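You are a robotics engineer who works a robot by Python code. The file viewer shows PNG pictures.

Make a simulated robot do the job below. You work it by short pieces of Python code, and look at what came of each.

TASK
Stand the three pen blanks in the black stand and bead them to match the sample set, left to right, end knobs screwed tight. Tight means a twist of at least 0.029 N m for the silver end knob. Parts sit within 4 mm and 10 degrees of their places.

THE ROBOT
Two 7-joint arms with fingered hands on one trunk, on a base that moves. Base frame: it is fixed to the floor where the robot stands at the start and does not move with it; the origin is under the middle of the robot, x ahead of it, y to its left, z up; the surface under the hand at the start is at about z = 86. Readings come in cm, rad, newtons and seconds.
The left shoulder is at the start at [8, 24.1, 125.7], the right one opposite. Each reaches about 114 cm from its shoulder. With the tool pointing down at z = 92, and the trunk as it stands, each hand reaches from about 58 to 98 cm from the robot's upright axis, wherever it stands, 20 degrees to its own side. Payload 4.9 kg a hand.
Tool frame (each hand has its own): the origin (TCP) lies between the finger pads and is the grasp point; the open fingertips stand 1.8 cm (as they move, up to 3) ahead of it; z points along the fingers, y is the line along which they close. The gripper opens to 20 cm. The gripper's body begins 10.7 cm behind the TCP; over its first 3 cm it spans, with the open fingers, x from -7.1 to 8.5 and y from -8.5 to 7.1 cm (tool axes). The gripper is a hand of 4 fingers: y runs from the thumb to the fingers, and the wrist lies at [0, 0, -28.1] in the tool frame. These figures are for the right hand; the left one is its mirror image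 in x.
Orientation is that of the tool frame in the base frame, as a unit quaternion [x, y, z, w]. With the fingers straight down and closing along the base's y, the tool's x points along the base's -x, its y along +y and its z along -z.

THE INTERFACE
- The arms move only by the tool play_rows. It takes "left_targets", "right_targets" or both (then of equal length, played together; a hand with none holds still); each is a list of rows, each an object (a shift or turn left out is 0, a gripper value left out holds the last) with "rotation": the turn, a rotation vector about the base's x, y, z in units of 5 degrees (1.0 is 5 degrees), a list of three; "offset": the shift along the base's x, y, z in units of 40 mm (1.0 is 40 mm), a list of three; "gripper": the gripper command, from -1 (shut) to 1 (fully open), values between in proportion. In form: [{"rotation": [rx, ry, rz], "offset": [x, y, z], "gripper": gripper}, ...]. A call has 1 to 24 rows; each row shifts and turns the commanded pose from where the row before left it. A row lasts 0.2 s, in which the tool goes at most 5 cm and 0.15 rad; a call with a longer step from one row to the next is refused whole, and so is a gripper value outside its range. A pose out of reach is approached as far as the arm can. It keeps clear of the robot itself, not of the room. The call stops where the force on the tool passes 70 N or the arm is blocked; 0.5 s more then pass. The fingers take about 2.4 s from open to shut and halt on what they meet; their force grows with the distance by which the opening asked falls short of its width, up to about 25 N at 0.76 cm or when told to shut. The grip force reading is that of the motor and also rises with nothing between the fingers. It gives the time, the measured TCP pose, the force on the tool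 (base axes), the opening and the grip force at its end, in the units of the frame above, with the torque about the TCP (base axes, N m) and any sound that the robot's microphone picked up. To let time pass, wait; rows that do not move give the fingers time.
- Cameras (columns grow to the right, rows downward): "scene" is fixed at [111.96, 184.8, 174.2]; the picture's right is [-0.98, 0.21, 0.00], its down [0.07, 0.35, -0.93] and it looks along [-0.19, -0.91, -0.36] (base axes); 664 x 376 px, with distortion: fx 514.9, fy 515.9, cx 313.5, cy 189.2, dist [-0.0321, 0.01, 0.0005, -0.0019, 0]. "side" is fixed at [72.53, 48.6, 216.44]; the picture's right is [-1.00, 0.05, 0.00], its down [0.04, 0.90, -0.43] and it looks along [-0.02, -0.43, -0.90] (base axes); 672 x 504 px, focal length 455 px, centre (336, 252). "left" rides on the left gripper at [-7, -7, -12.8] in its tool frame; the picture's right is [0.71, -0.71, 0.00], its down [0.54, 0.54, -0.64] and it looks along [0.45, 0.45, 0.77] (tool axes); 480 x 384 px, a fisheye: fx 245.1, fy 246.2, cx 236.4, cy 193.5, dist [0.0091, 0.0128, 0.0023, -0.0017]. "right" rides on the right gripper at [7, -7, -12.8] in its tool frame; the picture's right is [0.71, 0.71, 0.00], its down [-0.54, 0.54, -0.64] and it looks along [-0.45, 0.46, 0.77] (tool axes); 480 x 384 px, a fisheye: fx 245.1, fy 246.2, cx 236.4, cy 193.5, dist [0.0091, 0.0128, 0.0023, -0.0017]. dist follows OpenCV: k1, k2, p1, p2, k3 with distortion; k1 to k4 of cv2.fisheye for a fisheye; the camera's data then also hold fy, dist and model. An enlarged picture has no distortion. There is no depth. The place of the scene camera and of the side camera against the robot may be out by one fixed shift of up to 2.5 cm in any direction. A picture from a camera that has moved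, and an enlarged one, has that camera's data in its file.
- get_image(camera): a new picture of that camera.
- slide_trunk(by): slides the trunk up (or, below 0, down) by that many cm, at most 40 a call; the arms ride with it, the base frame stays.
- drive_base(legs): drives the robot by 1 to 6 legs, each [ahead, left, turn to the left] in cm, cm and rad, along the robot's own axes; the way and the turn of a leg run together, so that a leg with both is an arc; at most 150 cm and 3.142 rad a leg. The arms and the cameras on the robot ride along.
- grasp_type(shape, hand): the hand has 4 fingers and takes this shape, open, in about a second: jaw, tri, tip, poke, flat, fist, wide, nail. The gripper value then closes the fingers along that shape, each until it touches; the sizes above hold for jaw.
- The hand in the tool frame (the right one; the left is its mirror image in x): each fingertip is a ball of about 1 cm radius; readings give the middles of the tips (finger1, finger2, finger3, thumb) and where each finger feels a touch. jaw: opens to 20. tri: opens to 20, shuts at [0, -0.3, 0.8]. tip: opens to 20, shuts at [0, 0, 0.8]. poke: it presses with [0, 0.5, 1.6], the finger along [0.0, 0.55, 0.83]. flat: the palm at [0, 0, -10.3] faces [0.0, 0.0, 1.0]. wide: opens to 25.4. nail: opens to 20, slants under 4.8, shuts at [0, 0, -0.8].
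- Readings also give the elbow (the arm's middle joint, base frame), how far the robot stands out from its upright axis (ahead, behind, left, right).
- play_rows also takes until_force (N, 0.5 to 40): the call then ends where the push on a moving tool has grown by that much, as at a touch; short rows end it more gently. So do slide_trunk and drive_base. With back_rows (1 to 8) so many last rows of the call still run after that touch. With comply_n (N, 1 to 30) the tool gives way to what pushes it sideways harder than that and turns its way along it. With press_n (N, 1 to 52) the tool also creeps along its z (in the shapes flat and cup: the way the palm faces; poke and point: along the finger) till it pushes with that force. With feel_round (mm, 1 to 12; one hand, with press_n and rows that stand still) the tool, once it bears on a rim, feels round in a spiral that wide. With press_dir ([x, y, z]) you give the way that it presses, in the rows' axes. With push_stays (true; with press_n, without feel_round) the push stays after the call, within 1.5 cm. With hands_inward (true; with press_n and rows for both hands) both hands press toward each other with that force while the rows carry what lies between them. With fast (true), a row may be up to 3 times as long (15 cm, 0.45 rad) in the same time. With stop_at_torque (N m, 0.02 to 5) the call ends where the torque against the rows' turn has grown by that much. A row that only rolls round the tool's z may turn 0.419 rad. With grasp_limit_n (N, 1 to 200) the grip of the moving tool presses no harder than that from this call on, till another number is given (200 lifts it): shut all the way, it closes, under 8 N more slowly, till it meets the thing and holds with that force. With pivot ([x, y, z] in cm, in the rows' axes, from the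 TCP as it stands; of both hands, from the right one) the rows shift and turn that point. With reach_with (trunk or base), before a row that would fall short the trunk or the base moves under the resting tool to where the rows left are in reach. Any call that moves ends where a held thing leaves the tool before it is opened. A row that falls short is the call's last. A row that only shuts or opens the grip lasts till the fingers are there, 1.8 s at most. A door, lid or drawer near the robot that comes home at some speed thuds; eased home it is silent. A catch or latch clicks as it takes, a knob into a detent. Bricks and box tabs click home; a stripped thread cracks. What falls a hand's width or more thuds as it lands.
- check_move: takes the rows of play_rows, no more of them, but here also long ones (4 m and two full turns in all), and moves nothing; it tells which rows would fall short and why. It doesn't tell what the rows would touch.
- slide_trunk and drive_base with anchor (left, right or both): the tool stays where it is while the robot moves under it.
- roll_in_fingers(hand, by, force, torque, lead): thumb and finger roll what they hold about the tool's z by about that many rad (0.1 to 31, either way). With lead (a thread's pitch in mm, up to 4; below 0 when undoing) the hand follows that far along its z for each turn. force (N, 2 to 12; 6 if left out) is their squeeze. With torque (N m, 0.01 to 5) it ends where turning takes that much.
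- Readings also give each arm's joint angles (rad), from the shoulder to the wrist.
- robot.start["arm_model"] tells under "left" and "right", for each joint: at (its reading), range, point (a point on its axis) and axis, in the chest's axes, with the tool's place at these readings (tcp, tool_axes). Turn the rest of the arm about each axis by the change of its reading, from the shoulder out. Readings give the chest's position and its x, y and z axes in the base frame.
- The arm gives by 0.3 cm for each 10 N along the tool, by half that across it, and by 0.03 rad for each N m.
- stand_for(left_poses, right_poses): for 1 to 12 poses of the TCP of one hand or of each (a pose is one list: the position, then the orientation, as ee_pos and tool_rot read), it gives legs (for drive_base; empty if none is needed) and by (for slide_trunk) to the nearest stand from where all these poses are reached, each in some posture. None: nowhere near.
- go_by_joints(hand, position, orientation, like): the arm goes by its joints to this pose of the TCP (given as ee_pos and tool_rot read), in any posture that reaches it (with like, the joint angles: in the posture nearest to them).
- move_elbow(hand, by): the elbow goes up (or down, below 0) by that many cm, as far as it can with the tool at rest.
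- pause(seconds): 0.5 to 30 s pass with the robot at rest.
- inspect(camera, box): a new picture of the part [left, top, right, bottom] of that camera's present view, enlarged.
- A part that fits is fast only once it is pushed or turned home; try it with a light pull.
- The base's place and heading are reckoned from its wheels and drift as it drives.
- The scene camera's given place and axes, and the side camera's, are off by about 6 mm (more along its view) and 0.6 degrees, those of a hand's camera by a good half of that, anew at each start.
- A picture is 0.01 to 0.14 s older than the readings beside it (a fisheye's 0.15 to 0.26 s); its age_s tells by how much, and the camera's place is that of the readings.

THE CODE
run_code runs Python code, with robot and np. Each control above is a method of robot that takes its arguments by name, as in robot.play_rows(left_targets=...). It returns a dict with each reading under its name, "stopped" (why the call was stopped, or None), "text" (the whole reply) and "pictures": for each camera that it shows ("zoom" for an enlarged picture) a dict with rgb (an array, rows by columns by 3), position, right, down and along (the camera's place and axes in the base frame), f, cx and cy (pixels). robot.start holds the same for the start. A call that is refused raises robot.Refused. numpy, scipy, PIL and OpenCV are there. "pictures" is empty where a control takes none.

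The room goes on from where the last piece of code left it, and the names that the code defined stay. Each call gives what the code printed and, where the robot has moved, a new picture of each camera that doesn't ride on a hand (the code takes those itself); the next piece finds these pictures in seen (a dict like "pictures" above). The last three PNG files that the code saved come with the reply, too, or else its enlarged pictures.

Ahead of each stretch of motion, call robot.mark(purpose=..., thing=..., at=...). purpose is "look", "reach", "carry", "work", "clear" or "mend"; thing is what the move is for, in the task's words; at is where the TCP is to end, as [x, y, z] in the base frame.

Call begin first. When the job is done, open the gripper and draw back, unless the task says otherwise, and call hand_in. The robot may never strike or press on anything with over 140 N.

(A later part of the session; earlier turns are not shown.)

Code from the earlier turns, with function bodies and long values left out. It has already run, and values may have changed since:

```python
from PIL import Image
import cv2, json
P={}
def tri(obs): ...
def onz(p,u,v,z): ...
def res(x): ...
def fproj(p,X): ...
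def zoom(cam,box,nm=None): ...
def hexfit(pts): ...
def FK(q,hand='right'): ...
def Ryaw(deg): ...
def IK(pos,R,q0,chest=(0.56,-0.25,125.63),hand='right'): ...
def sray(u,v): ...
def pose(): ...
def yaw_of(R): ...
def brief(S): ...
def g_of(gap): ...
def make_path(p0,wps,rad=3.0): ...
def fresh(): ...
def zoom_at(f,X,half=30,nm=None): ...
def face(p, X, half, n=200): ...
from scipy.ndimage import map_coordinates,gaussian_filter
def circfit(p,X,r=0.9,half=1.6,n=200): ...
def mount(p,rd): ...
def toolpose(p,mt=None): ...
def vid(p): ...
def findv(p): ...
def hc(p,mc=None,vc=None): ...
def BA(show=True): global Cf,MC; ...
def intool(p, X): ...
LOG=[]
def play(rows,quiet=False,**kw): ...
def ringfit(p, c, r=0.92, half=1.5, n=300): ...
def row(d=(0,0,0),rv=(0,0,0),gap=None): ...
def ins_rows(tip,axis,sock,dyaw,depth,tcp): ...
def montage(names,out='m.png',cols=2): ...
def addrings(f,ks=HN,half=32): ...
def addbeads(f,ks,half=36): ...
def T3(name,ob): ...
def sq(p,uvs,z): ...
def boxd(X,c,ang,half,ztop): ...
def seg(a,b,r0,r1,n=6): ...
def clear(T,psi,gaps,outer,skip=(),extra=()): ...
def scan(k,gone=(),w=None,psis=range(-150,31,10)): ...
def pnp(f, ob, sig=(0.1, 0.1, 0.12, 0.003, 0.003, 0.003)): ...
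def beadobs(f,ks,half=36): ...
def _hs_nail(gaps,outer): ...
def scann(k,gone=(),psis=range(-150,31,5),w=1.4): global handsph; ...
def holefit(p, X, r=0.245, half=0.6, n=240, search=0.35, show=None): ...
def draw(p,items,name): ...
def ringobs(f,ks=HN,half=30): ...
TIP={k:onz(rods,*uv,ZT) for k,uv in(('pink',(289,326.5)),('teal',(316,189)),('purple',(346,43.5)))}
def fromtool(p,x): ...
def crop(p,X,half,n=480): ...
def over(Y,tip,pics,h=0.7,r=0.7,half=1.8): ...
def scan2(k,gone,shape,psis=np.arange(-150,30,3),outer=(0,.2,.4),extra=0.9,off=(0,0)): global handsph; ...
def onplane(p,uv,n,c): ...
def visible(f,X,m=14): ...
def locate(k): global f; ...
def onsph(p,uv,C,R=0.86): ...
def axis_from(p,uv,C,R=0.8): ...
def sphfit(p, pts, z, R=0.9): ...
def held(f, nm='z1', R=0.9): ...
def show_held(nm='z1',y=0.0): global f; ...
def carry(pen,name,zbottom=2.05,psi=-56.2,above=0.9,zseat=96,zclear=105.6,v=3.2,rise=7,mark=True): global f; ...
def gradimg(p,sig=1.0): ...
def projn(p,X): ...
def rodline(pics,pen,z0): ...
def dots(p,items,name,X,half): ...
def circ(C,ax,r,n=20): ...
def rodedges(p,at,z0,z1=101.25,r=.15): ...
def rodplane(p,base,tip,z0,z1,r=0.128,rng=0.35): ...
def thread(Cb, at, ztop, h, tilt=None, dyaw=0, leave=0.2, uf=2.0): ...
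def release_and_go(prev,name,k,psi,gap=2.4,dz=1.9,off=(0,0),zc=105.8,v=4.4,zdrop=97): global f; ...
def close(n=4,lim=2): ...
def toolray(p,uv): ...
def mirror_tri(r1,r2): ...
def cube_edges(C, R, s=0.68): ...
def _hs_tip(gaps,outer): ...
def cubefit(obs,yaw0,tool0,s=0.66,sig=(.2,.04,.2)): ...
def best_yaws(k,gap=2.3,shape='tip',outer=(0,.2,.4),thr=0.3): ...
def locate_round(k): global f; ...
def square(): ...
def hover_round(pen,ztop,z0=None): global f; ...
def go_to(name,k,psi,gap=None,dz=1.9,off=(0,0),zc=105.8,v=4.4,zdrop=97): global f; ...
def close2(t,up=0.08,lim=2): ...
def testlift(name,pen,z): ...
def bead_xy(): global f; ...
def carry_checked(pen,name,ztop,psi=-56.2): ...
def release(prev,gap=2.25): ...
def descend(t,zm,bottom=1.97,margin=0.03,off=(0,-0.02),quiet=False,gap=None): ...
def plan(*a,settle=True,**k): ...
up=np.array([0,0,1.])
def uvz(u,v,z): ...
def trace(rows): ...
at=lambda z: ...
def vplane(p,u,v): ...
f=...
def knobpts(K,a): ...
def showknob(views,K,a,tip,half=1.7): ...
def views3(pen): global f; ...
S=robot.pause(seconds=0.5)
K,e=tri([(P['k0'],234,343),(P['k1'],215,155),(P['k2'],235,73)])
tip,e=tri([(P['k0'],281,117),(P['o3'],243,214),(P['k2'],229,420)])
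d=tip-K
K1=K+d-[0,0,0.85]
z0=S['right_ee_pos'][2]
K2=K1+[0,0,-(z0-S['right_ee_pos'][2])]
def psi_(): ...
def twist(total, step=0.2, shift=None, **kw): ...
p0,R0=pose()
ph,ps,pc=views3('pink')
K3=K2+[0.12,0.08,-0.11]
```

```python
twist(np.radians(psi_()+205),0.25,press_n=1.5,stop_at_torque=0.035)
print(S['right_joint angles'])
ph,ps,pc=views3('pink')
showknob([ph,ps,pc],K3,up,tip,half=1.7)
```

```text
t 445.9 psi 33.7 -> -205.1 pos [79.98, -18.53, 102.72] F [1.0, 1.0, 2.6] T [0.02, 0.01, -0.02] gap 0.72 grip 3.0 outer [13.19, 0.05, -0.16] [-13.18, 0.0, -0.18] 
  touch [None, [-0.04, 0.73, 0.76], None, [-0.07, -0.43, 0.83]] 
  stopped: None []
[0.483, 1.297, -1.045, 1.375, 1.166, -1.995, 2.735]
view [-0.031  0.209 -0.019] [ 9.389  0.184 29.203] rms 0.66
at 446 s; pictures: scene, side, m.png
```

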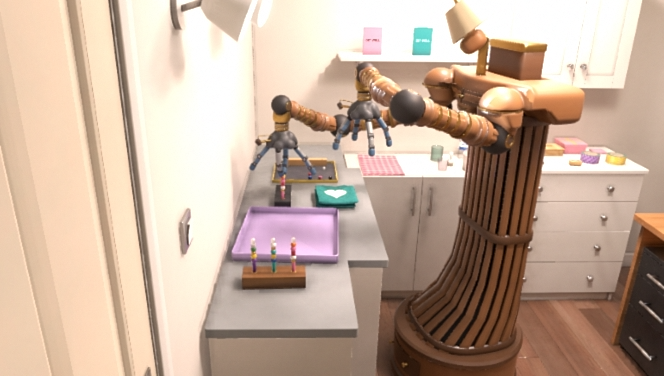

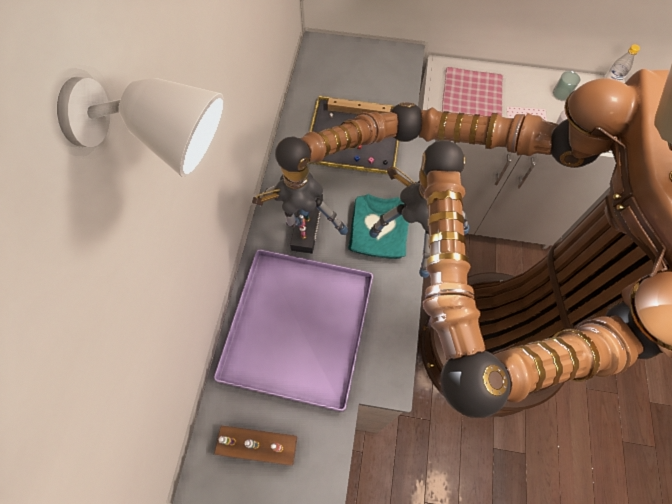

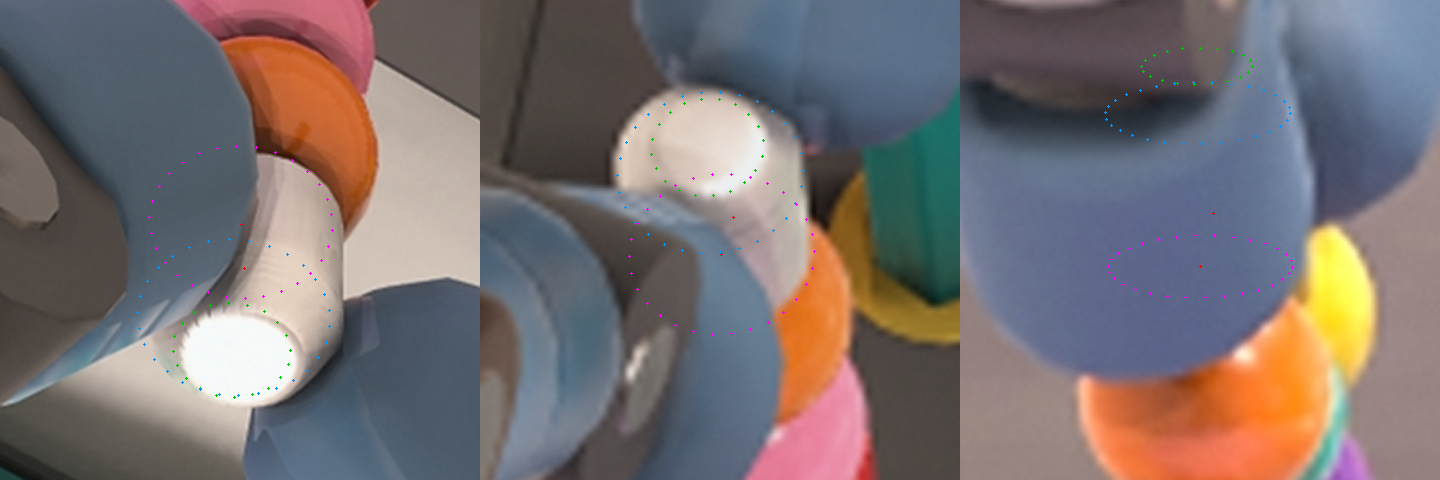

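```python
play([row(gap=1.9)],quiet=True)
twist(-np.radians(115-psi_()),0.40)
play([row(),row()],quiet=True);print(S['right_joint angles'],S['right_fingertips'],S['right_ee_pos'])
ph,ps,pc=views3('pink')
showknob([ph,ps,pc],K3,up,tip,half=1.7)
```

```text
t 451.0 psi -204.8 -> 115.2 pos [79.93, -18.55, 102.68] F [0.0, -0.7, -0.3] T [0.04, -0.01, -0.02] gap 1.93 grip 0.0 outer [14.53, 0.06, -1.29] [-14.6, -0.1, -1.27] 
  touch None 
  stopped: None []
[0.576, 1.578, -1.45, 1.372, 1.557, -1.682, -2.782] [[14.53, 0.06, -1.29], [-0.04, 1.84, 0.84], [-14.6, -0.1, -1.27], [0.04, -1.87, 0.89]] [79.95, -18.5, 102.72]
view [ 0.057  0.131 -0.151] [ 3.907 -2.325  0.935] rms 0.23
at 452 s; pictures: scene, side, m.png
```

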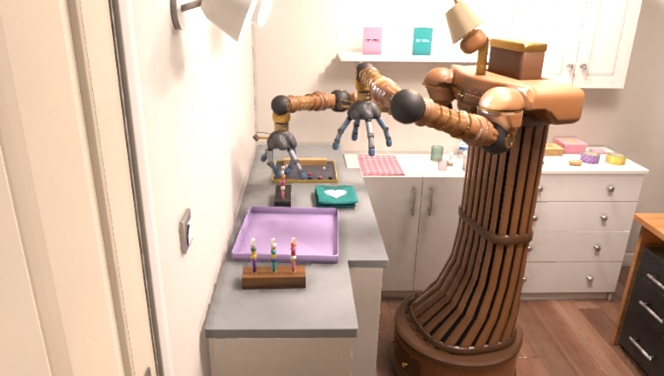

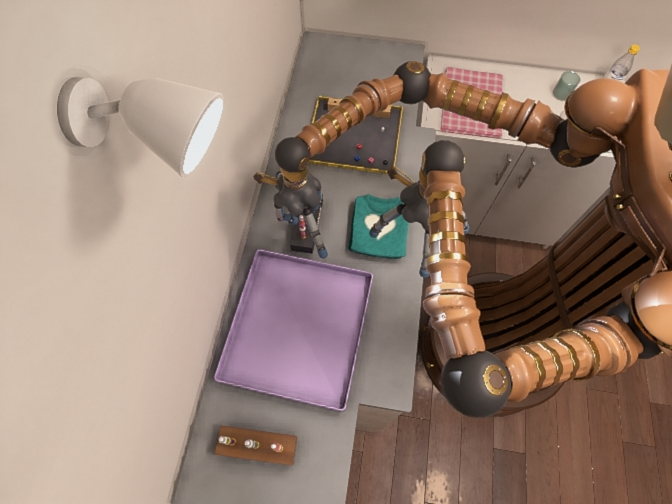

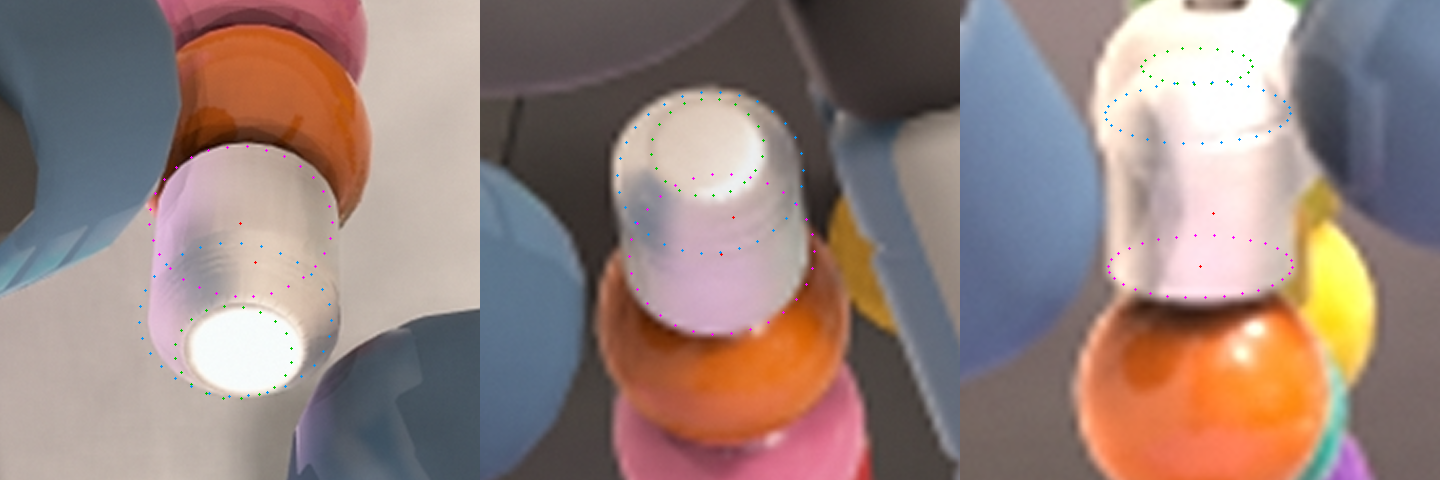

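```python
K4,e=tri([(P['k0'],247,350),(P['k1'],708-480,146)]);print(K4,e,intool(f,K4))
a=zoom('scene',[283,232,305,254],'s1');b=zoom('scene',[272,166,294,188],'s2');montage(['s1','s2'])
```

```text
[ 79.922 -18.504 102.608] [np.float64(0.025572095372702313), np.float64(0.025572095372712034)] [ 0.103 -0.027  0.002]
at 452 s; pictures: s1.png, s2.png, m.png
```

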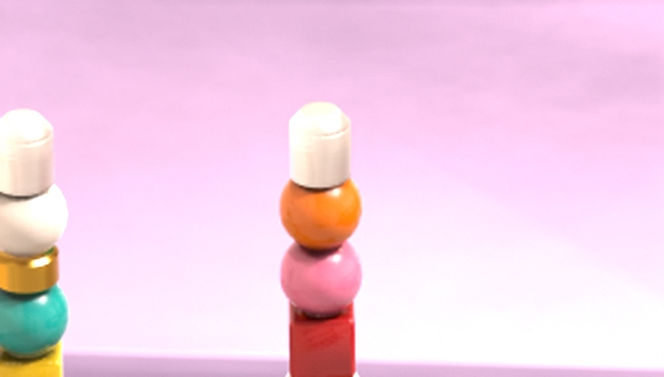

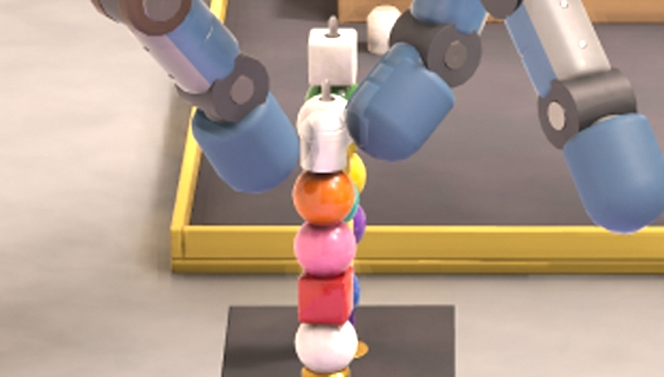

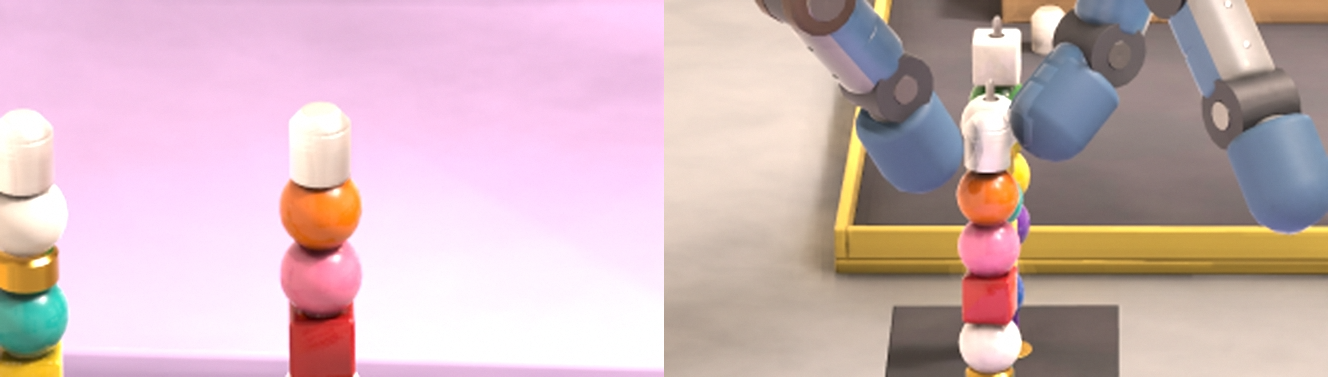

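```python
p0,R0=pose();d=R0.apply([0.04,0,0]);d[2]=0.1
play([dict(row(d),gripper=-1)]+[dict(row([0,0,0.001]),gripper=-1)]*2,grasp_limit_n=3,quiet=True);square()
tp=S['right_touch']
if tp and tp[1] and tp[3] and abs(tp[1][0]+tp[3][0])/2<0.15:
    twist(np.radians(psi_()+200),0.25,press_n=1.2,stop_at_torque=0.035)
    print(S['right_joint angles'])
    ph,ps,pc=views3('pink')
    showknob([ph,ps,pc],K4,up,tip,half=1.7)
```

```text
contact skew 0.08  mean x -0.03  half width 0.58  gap 1.00
t 457.4 psi 114.8 -> -200.2 pos [80.0, -18.56, 102.73] F [-0.2, 0.2, 0.1] T [-0.02, 0.02, 0.0] gap 0.8 grip 2.9 outer [13.11, 0.01, -0.34] [-13.08, 0.01, -0.11] 
  touch [None, [-0.02, 0.66, 0.84], None, [-0.06, -0.54, 0.87]] 
  stopped: None []
[0.457, 1.262, -0.984, 1.37, 1.107, -2.039, 2.627]
skip h_teal 0.824 0.036 0.36666666666666664
skip h_purple 0.921 0.034 0.7083333333333334
view [ 0.089  0.104 -0.064] [ 2.345 -2.313 -0.492] rms 0.1
at 457 s; pictures: scene, side, m.png
```

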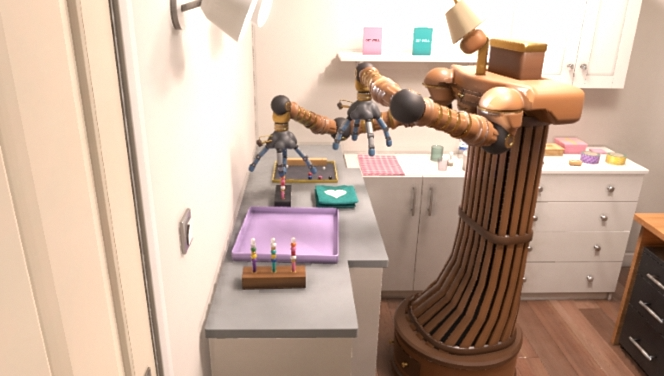

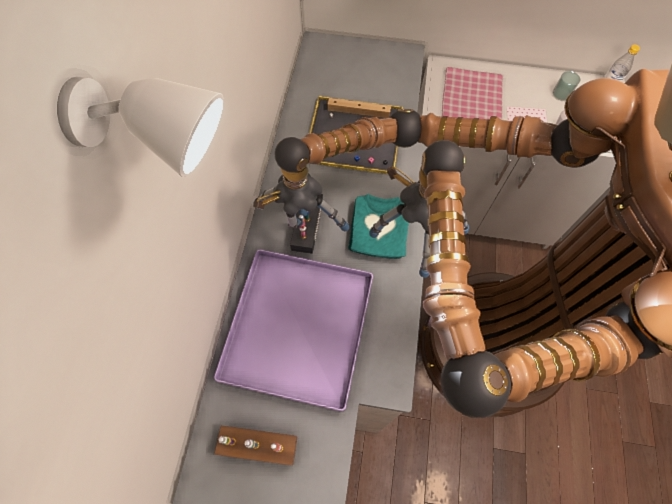

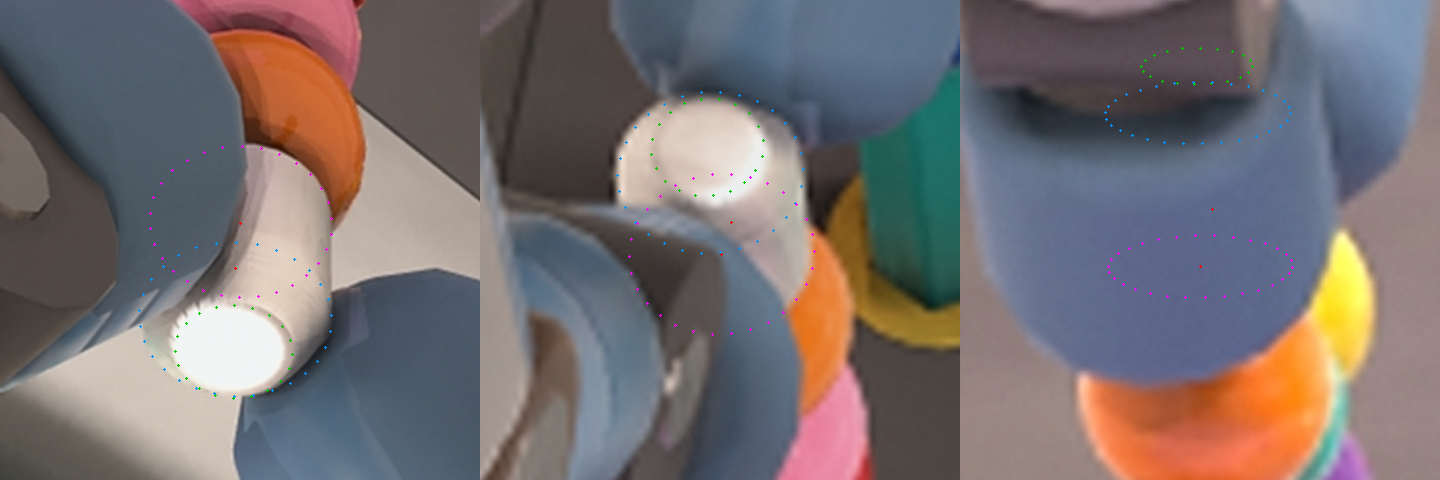

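```python
def windback(pen,Kp,to=115,gap=1.9):
    global ph,ps,pc
    play([row(gap=gap)],quiet=True)
    twist(-np.radians(to-psi_()),0.40)
    play([row(),row()],quiet=True);print(S['right_joint angles'],S['right_ee_pos'])
    ph,ps,pc=views3(pen)
    showknob([ph,ps,pc],Kp,up,TIP[pen],half=1.7)
prev=(P['k0'],P['k1'],P['k2'])
windback('pink',K4)
```

```text
t 462.4 psi -199.7 -> 115.1 pos [80.08, -18.6, 102.61] F [-0.7, 0.6, -0.3] T [-0.01, -0.01, 0.01] gap 1.91 grip 0.0 outer [14.51, 0.04, -1.32] [-14.35, 0.0, -1.09] 
  touch None 
  stopped: None []
[0.572, 1.56, -1.431, 1.37, 1.534, -1.702, -2.779] [80.07, -18.6, 102.63]
view [ 0.     0.06  -0.097] [ 2.282 -0.723  2.909] rms 0.4
at 463 s; pictures: scene, side, m.png
```

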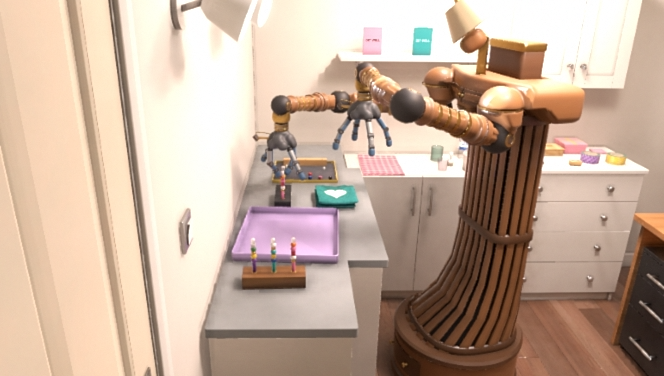

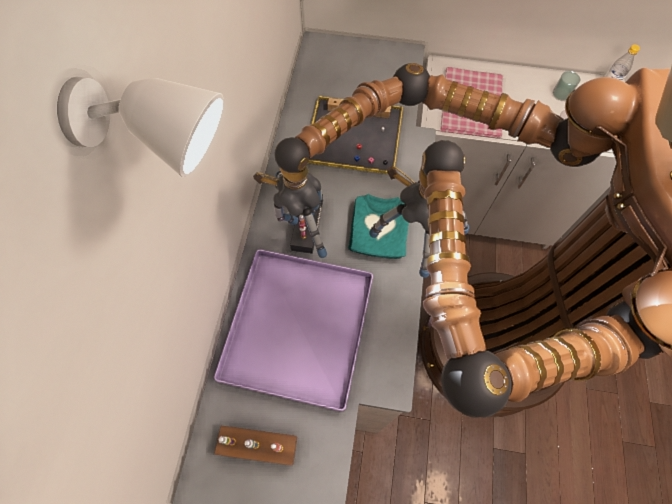

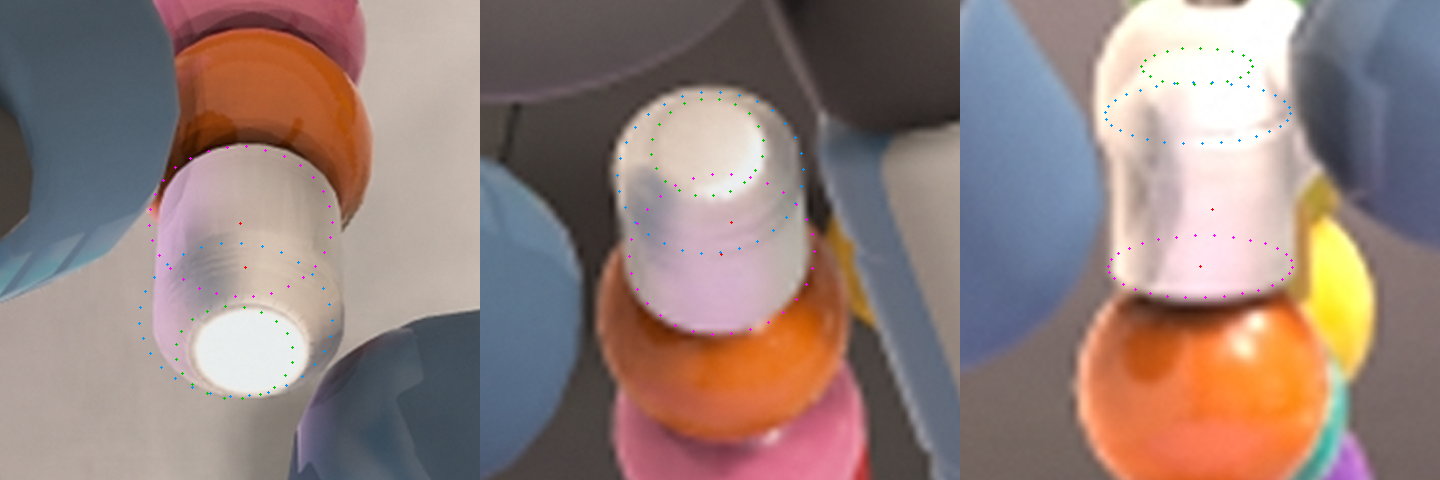

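```python
A=np.asarray(P['s2']['rgb']).astype(np.float32)
Bz=zoom('scene',[272,166,294,188],'s3');B=np.asarray(Bz['rgb']).astype(np.float32)
def edge_y(I,x0,x1,y0,y1,ch=2):
    pr=I[y0:y1,x0:x1,ch].mean(1);g=np.abs(np.gradient(gaussian_filter(pr,0.8)));j=g[2:-2].argmax()+2
    w=g[j-2:j+3];return y0+j+(w*np.arange(-2,3)).sum()/w.sum()
for nm,I in(('before',A),('after',B)):
    print(nm,'knob rim',edge_y(I,318,330,163,182),'orange/pink',edge_y(I,318,330,215,232),'cube/white',edge_y(I,316,334,316,330,1),'pink/cube',edge_y(I,318,330,268,282))
M=np.concatenate([cv2.resize(I[90:240,270:380].astype(np.uint8),None,fx=4,fy=4,interpolation=cv2.INTER_CUBIC) for I in(A,B)],1);Image.fromarray(M).save('m.png')
```

```text
before knob rim 172.16118572086478 orange/pink 229.29843472718835 cube/white 327.1123509013545 pink/cube 274.7742915851195
after knob rim 172.3596959991246 orange/pink 229.26134865841126 cube/white 327.0390095191872 pink/cube 273.02265509750174
at 463 s; pictures: s3.png, m.png
```

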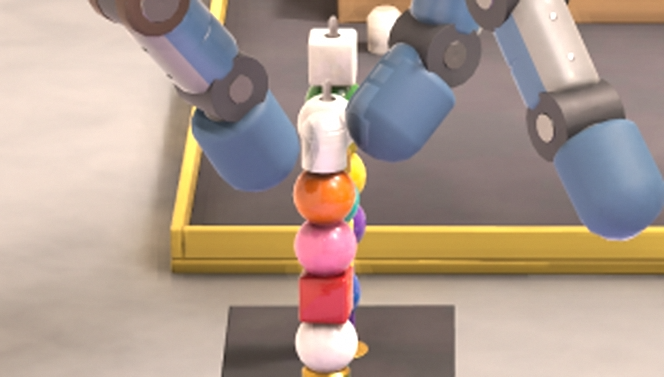

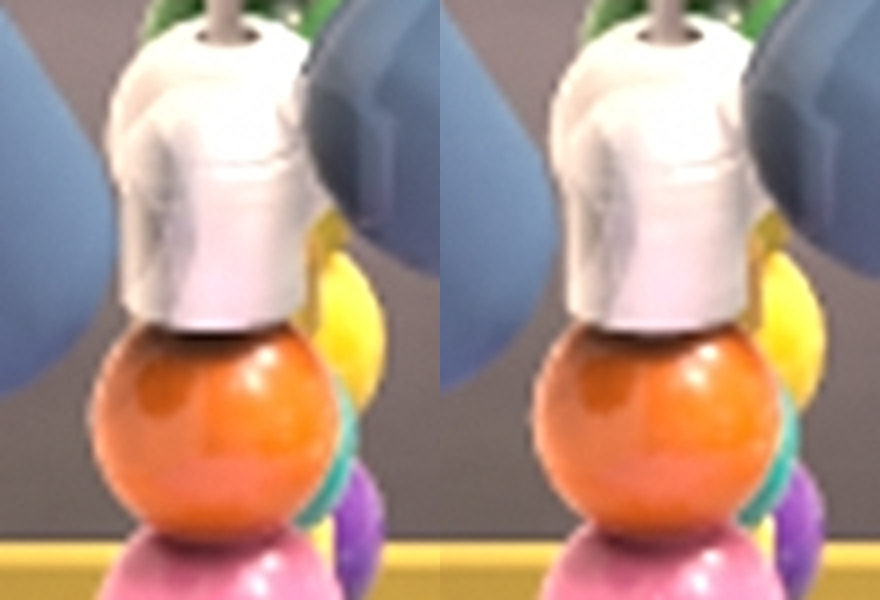

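```python
REF={'pink':[ph]}
def regrip(lim=3,dx=0.0,dz=0.05):
    p0,R0=pose();d=R0.apply([dx,0,0]);d[2]=dz
    play([dict(row(d),gripper=-1)]+[dict(row([0,0,0.001]),gripper=-1)]*2,grasp_limit_n=lim,quiet=True);square()
    tp=S.get('right_touch');return bool(tp and tp[1] and tp[3] and abs(tp[1][0]+tp[3][0])/2<0.18)
if regrip(3,0.02,0.08):
    twist(np.radians(psi_()+190),0.25,press_n=1.2,stop_at_torque=0.035)
    if not S['stopped']:
        windback('pink',K4);REF['pink'].append(ph)
        for i,p in enumerate(REF['pink'][-2:]):P['r%d'%i]=crop(p,K4-[0,0,2.3],1.7)
        montage(['r0','r1'])
```

```text
contact skew 0.03  mean x -0.01  half width 0.60  gap 0.91
t 469.3 psi 114.7 -> -190.1 pos [80.13, -18.53, 102.48] F [0.0, -0.2, 0.3] T [-0.01, -0.04, 0.0] gap 0.96 grip 3.4 outer [13.17, -0.03, -0.27] [-13.16, 0.01, -0.26] 
  touch [None, [0.04, 0.73, 0.83], None, [-0.04, -0.55, 0.83]] 
  stopped: None []
t 474.2 psi -189.8 -> 115.2 pos [80.03, -18.69, 102.45] F [0.3, -0.1, 0.3] T [-0.04, 0.0, -0.03] gap 1.86 grip 0.0 outer [14.61, 0.0, -1.31] [-14.66, 0.0, -1.34] 
  touch None 
  stopped: None []
[0.574, 1.571, -1.445, 1.367, 1.552, -1.688, -2.784] [80.02, -18.71, 102.43]
view [ 0.03   0.058 -0.084] [ 2.458 -1.386  2.88 ] rms 0.28
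at 475 s; pictures: scene, side, m.png
```

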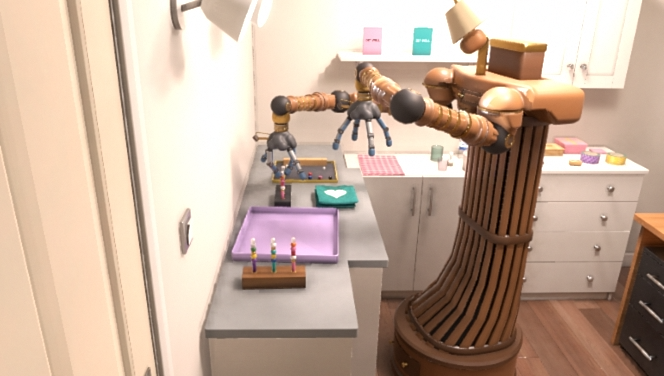

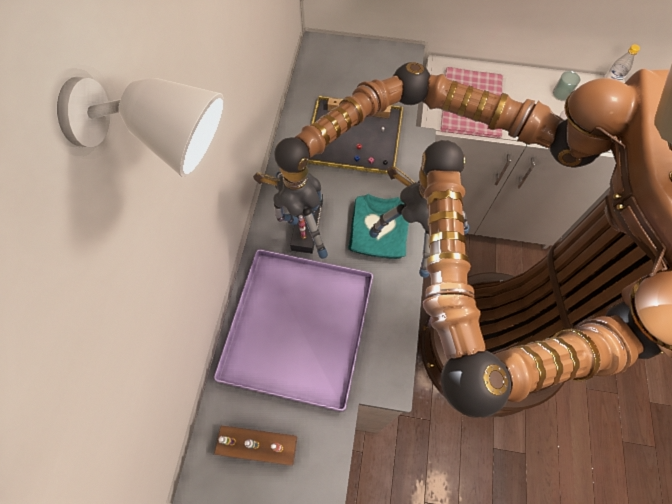

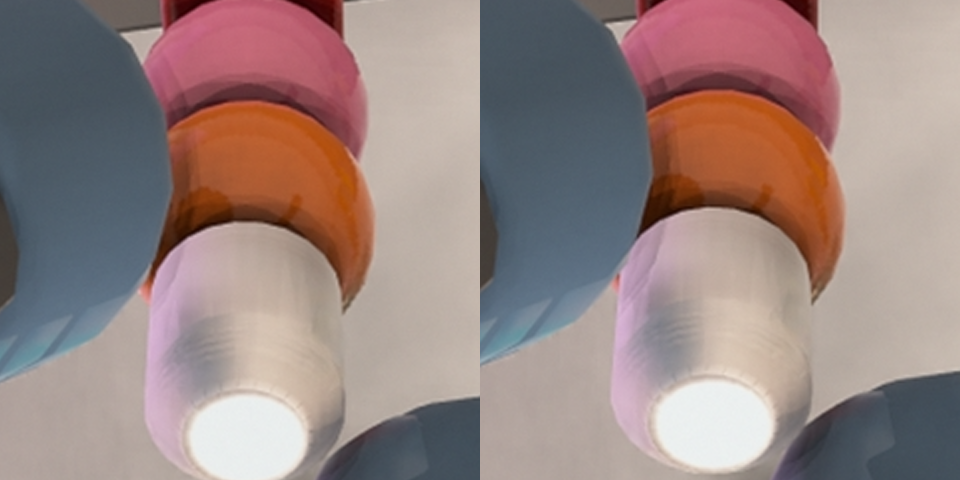

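```python
def kmeas(pen,Kp):
    REF[pen].append(ph)
    n=REF[pen][-3:]
    for i,p in enumerate(n):P['r%d'%i]=crop(p,Kp-[0,0,2.0],1.8)
    montage(['r%d'%i for i in range(len(n))],cols=3)
if regrip(3,0.0,0.2):
    twist(np.radians(psi_()+190),0.22,stop_at_torque=0.025)
    if not S['stopped']:
        windback('pink',K4);kmeas('pink',K4)
```

```text
contact skew -0.21  mean x -0.03  half width 0.57  gap 0.56
t 481.9 psi 114.8 -> -190.1 pos [80.21, -18.52, 102.59] F [0.3, -0.7, -1.1] T [0.04, 0.02, 0.01] gap 0.37 grip 2.4 outer [13.17, -0.01, -0.24] [-13.23, -0.01, -0.27] 
  touch [None, [-0.11, 0.61, 0.91], None, [0.12, -0.65, 0.94]] 
  stopped: None []
t 486.9 psi -189.8 -> 114.9 pos [80.2, -18.63, 102.64] F [-0.9, 1.3, -0.8] T [-0.05, -0.02, 0.0] gap 1.88 grip 0.1 outer [14.62, -0.01, -1.32] [-14.55, 0.05, -1.44] 
  touch None 
  stopped: None []
[0.574, 1.592, -1.449, 1.365, 1.569, -1.688, -2.787] [80.23, -18.59, 102.65]
view [ 0.064  0.099 -0.192] [ 3.052 -2.636  1.089] rms 0.26
at 488 s; pictures: scene, side, m.png
```

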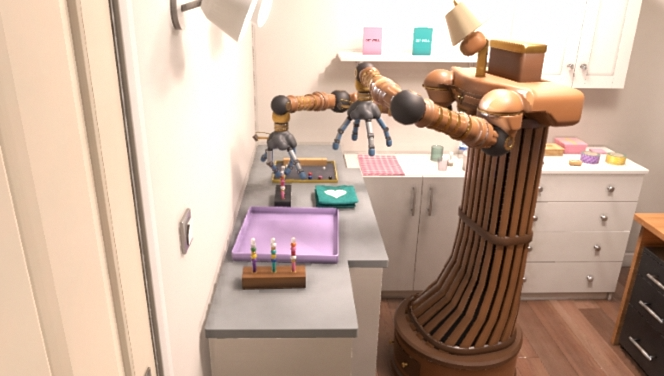

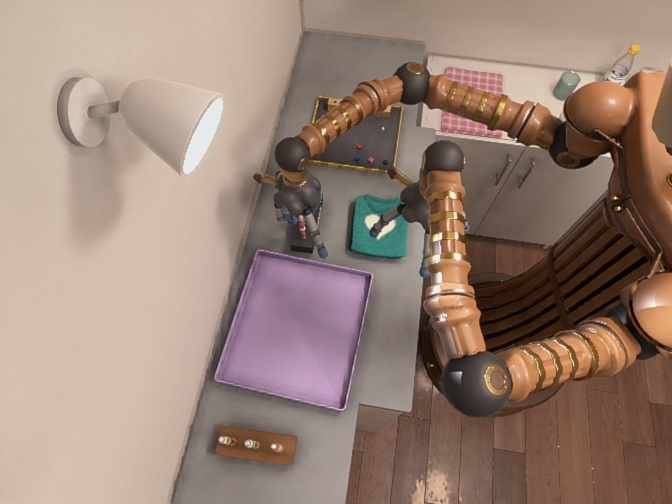

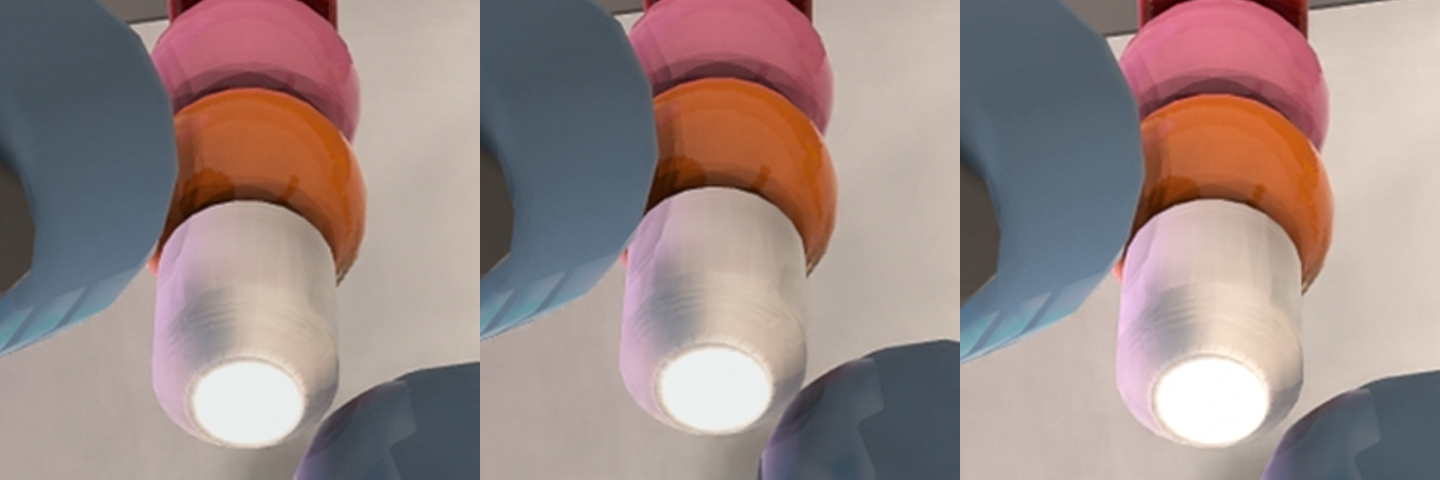

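```python
if regrip(3,0.0,-0.03):
    twist(np.radians(psi_()+190),0.22,stop_at_torque=0.025)
    if not S['stopped']:
        windback('pink',K4);kmeas('pink',K4)
```

```text
contact skew -0.12  mean x 0.02  half width 0.60  gap 0.78
t 494.6 psi 115.0 -> -190.2 pos [80.3, -18.59, 102.68] F [-1.6, 0.0, 0.4] T [-0.01, 0.05, 0.02] gap 0.68 grip 3.0 outer [13.21, -0.07, -0.24] [-13.21, 0.0, -0.2] 
  touch [None, [0.19, 0.6, 0.89], None, [0.18, -0.6, 0.77]] 
  stopped: None []
t 499.7 psi -190.0 -> 115.3 pos [80.36, -18.62, 102.62] F [-0.5, -1.9, -0.4] T [0.04, 0.0, 0.02] gap 1.86 grip 0.0 outer [14.07, -0.05, -0.92] [-14.56, -0.07, -1.31] 
  touch None 
  stopped: None []
[0.574, 1.567, -1.438, 1.365, 1.548, -1.696, -2.787] [80.09, -18.71, 102.53]
view [0.053 0.073 0.065] [ 2.505 -0.91   2.111] rms 0.26
at 500 s; pictures: scene, side, m.png
```

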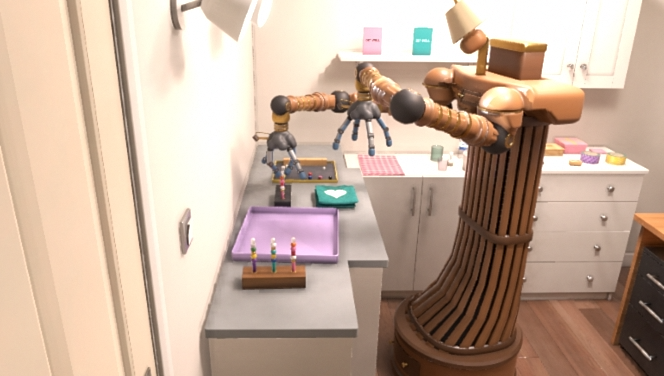

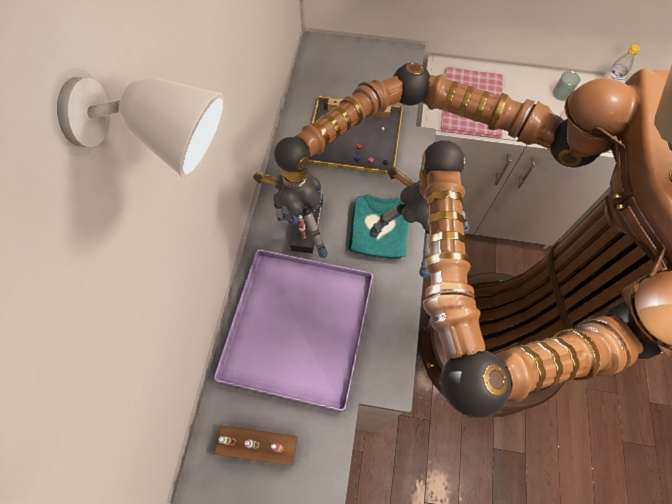

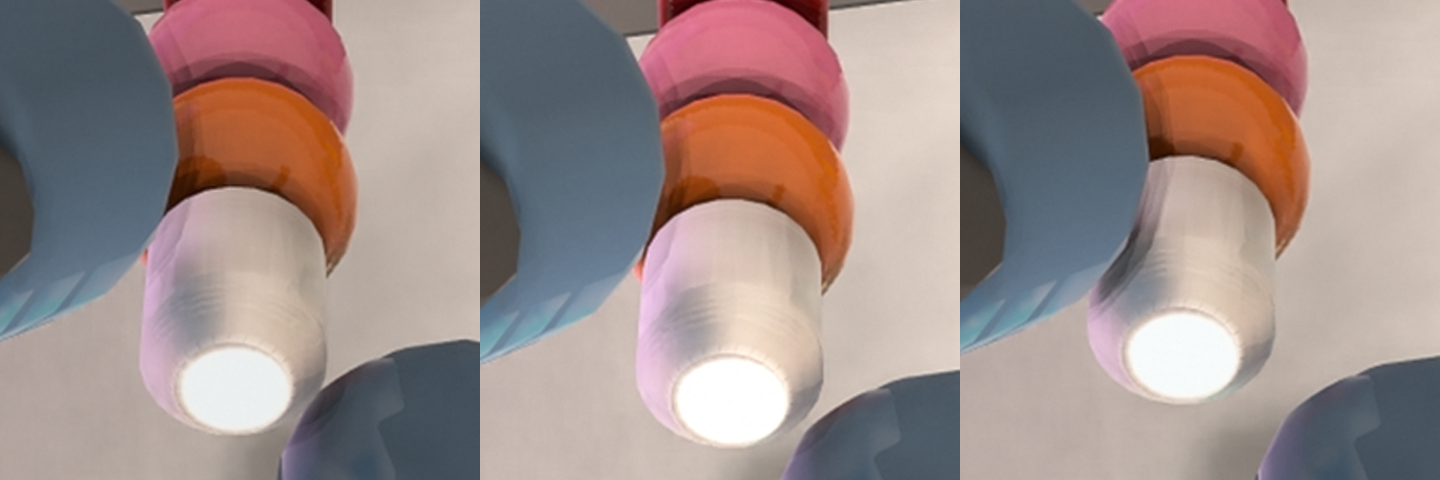

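```python
showknob([ph,ps,pc],K4,up,TIP['pink'],half=1.7)
print(onz(P['r2'],1183-960,355,102.45),intool(f,onz(P['r2'],1183-960,355,102.45)),fromtool(f,[0,0,0]))
for l in LOG[-14:]:print(l[0].round(2),l[2])
```

```text
[ 80.246 -18.564 102.45 ] [ 0.193 -0.365  0.052] [ 79.834 -18.545 102.505]
[ 93.82  16.34 102.22] [ 80.13 -18.53 102.48]
[ 93.82  16.34 102.22] [ 79.98 -18.71 102.42]
[ 93.82  16.34 102.22] [ 80.03 -18.69 102.45]
[ 93.82  16.34 102.22] [ 80.02 -18.71 102.43]
[ 93.82  16.34 102.42] [ 79.99 -18.57 102.52]
[ 93.82  16.34 102.42] [ 80.21 -18.52 102.59]
[ 93.82  16.34 102.42] [ 80.22 -18.64 102.64]
[ 93.82  16.34 102.42] [ 80.2  -18.63 102.64]
[ 93.82  16.34 102.42] [ 80.23 -18.59 102.65]
[ 93.82  16.34 102.39] [ 80.33 -18.59 102.67]
[ 93.82  16.34 102.39] [ 80.3  -18.59 102.68]
[ 93.82  16.34 102.39] [ 80.32 -18.58 102.67]
[ 93.82  16.34 102.39] [ 80.36 -18.62 102.62]
[ 93.82  16.34 102.39] [ 80.09 -18.71 102.53]
at 500 s; pictures: m.png
```

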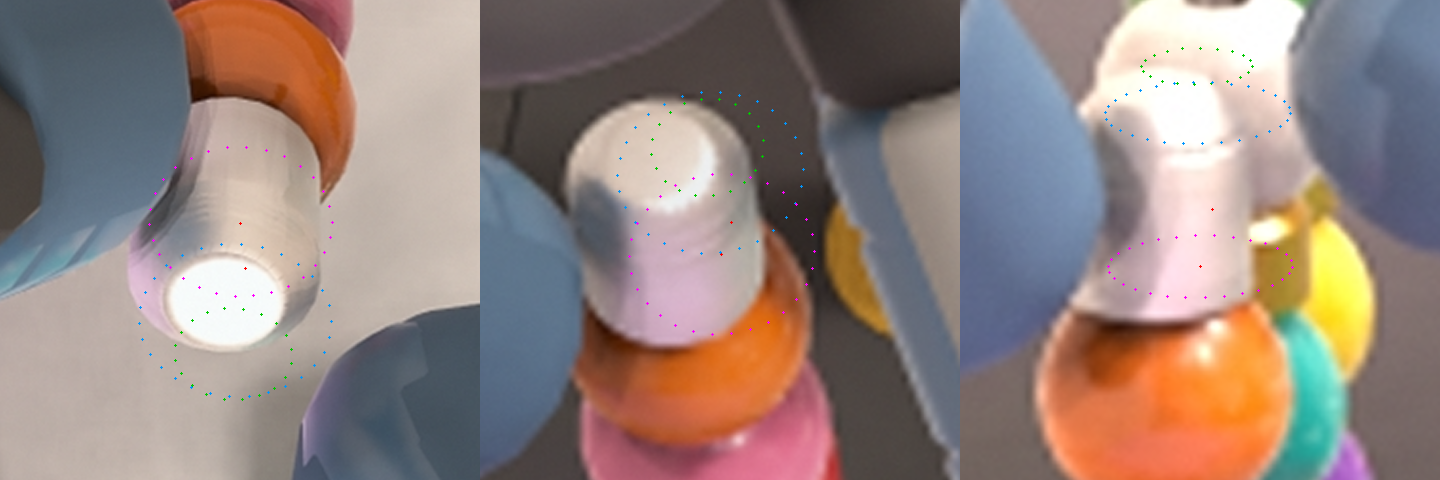

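```python
def regrip(lim=3,dx=0.0,dz=0.05,dy=0.0):
    p0,R0=pose();d=R0.apply([dx,dy,0]);d[2]=dz
    play([row(d)]*(1 if np.hypot(dx,dy)>0.1 else 0)+[dict(row(d if np.hypot(dx,dy)<=0.1 else [0,0,.001]),gripper=-1)]+[dict(row([0,0,0.001]),gripper=-1)]*2,grasp_limit_n=lim,quiet=True);square()
    tp=S.get('right_touch');return bool(tp and tp[1] and tp[3] and abs(tp[1][0]+tp[3][0])/2<0.18)
if regrip(3,0.12,0.0,-0.16):
    twist(np.radians(psi_()+190),0.16,stop_at_torque=0.025)
    ph,ps,pc=views3('pink');showknob([ph,ps,pc],np.array([80.1,-18.5,102.45]),up,TIP['pink'],half=1.7)
```

```text
contact skew 0.06  mean x -0.00  half width 0.66  gap 1.01
t 509.4 psi 114.9 -> -190.2 pos [80.28, -18.54, 102.68] F [2.1, 0.1, 0.2] T [-0.02, -0.04, -0.01] gap 0.95 grip 2.7 outer [13.46, 0.03, -0.3] [-13.09, 0.03, -0.2] 
  touch [None, [-0.39, 0.49, 0.63], None, [-0.32, -0.47, 0.71]] 
  stopped: None []
view [-0.015  0.005 -0.159] [ 3.133 -0.817  4.526] rms 0.39
at 510 s; pictures: scene, side, m.png
```

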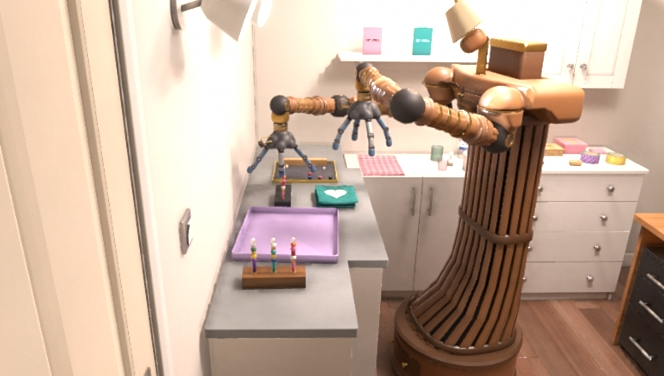

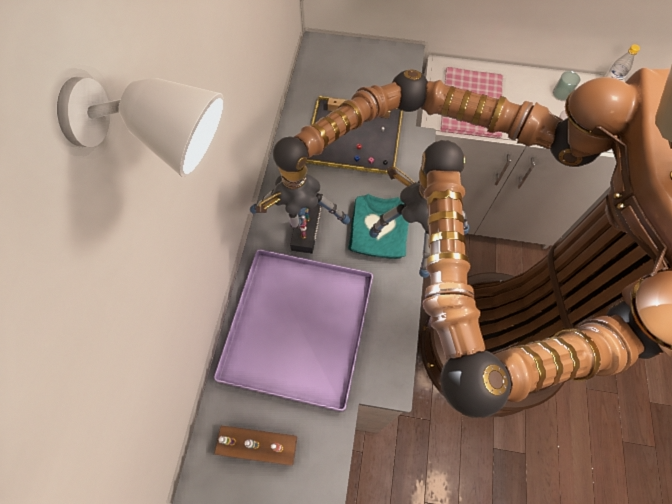

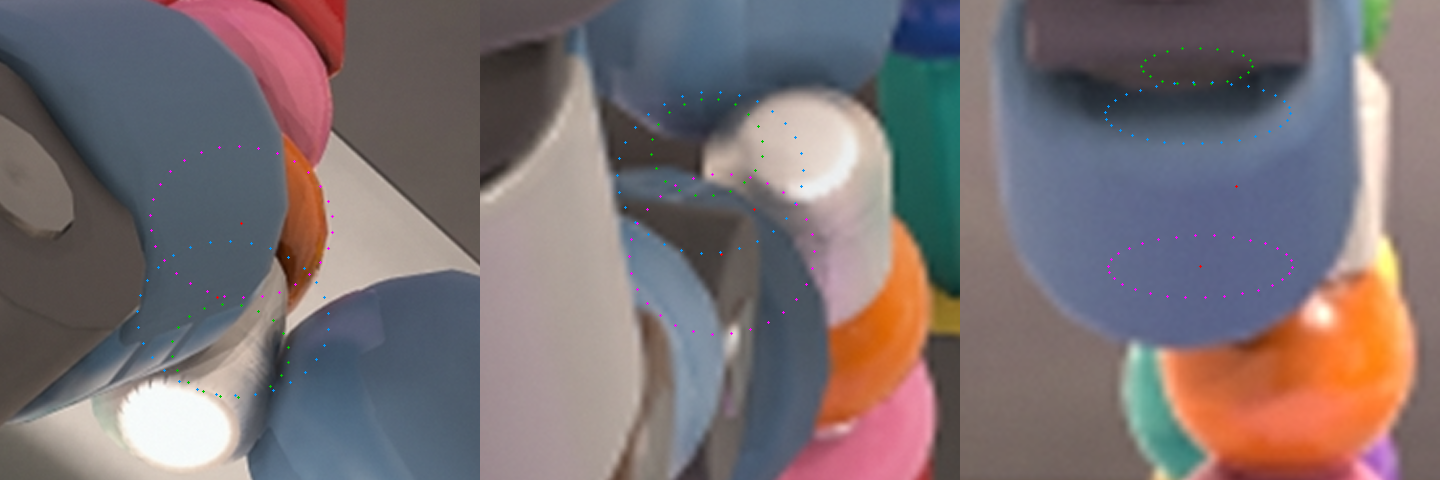

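```python
play([row(gap=1.4),row(gap=2.1)]);
ph,ps,pc=views3('pink');showknob([ph,ps,pc],np.array([80.0,-18.5,102.45]),up,TIP['pink'],half=1.7)
b=zoom('scene',[270,170,300,205],'s2')
```

```text
t 511.0 pos [80.26, -18.52, 102.68] yaw -189.8 z-axis [-0.011  0.013 -1.   ] F [0.2, -0.7, -0.4] T [0.0, -0.02, -0.01] gap 2.09 grip 0.0 stopped None
  tips [[14.44, 0.04, -1.06], [0.04, 2.12, 0.89], [-14.29, -0.01, -1.1], [0.01, -2.04, 0.78]] q [0.562, 1.513, -1.368, 1.356, 1.48, -1.751, 2.524] chest [0.7, -0.16, 125.76]
  extra {'left_mean force': [0.1, -0.24, 0.02], 'right_mean force': [0.58, 0.12, -0.08], "right joints allow a turn about the tool's z of": [0.524, -5.411]}
view [-0.011  0.037 -0.14 ] [ 2.932 -0.688  1.309] rms 0.25
at 511 s; pictures: scene, side, m.png, s2.png
```

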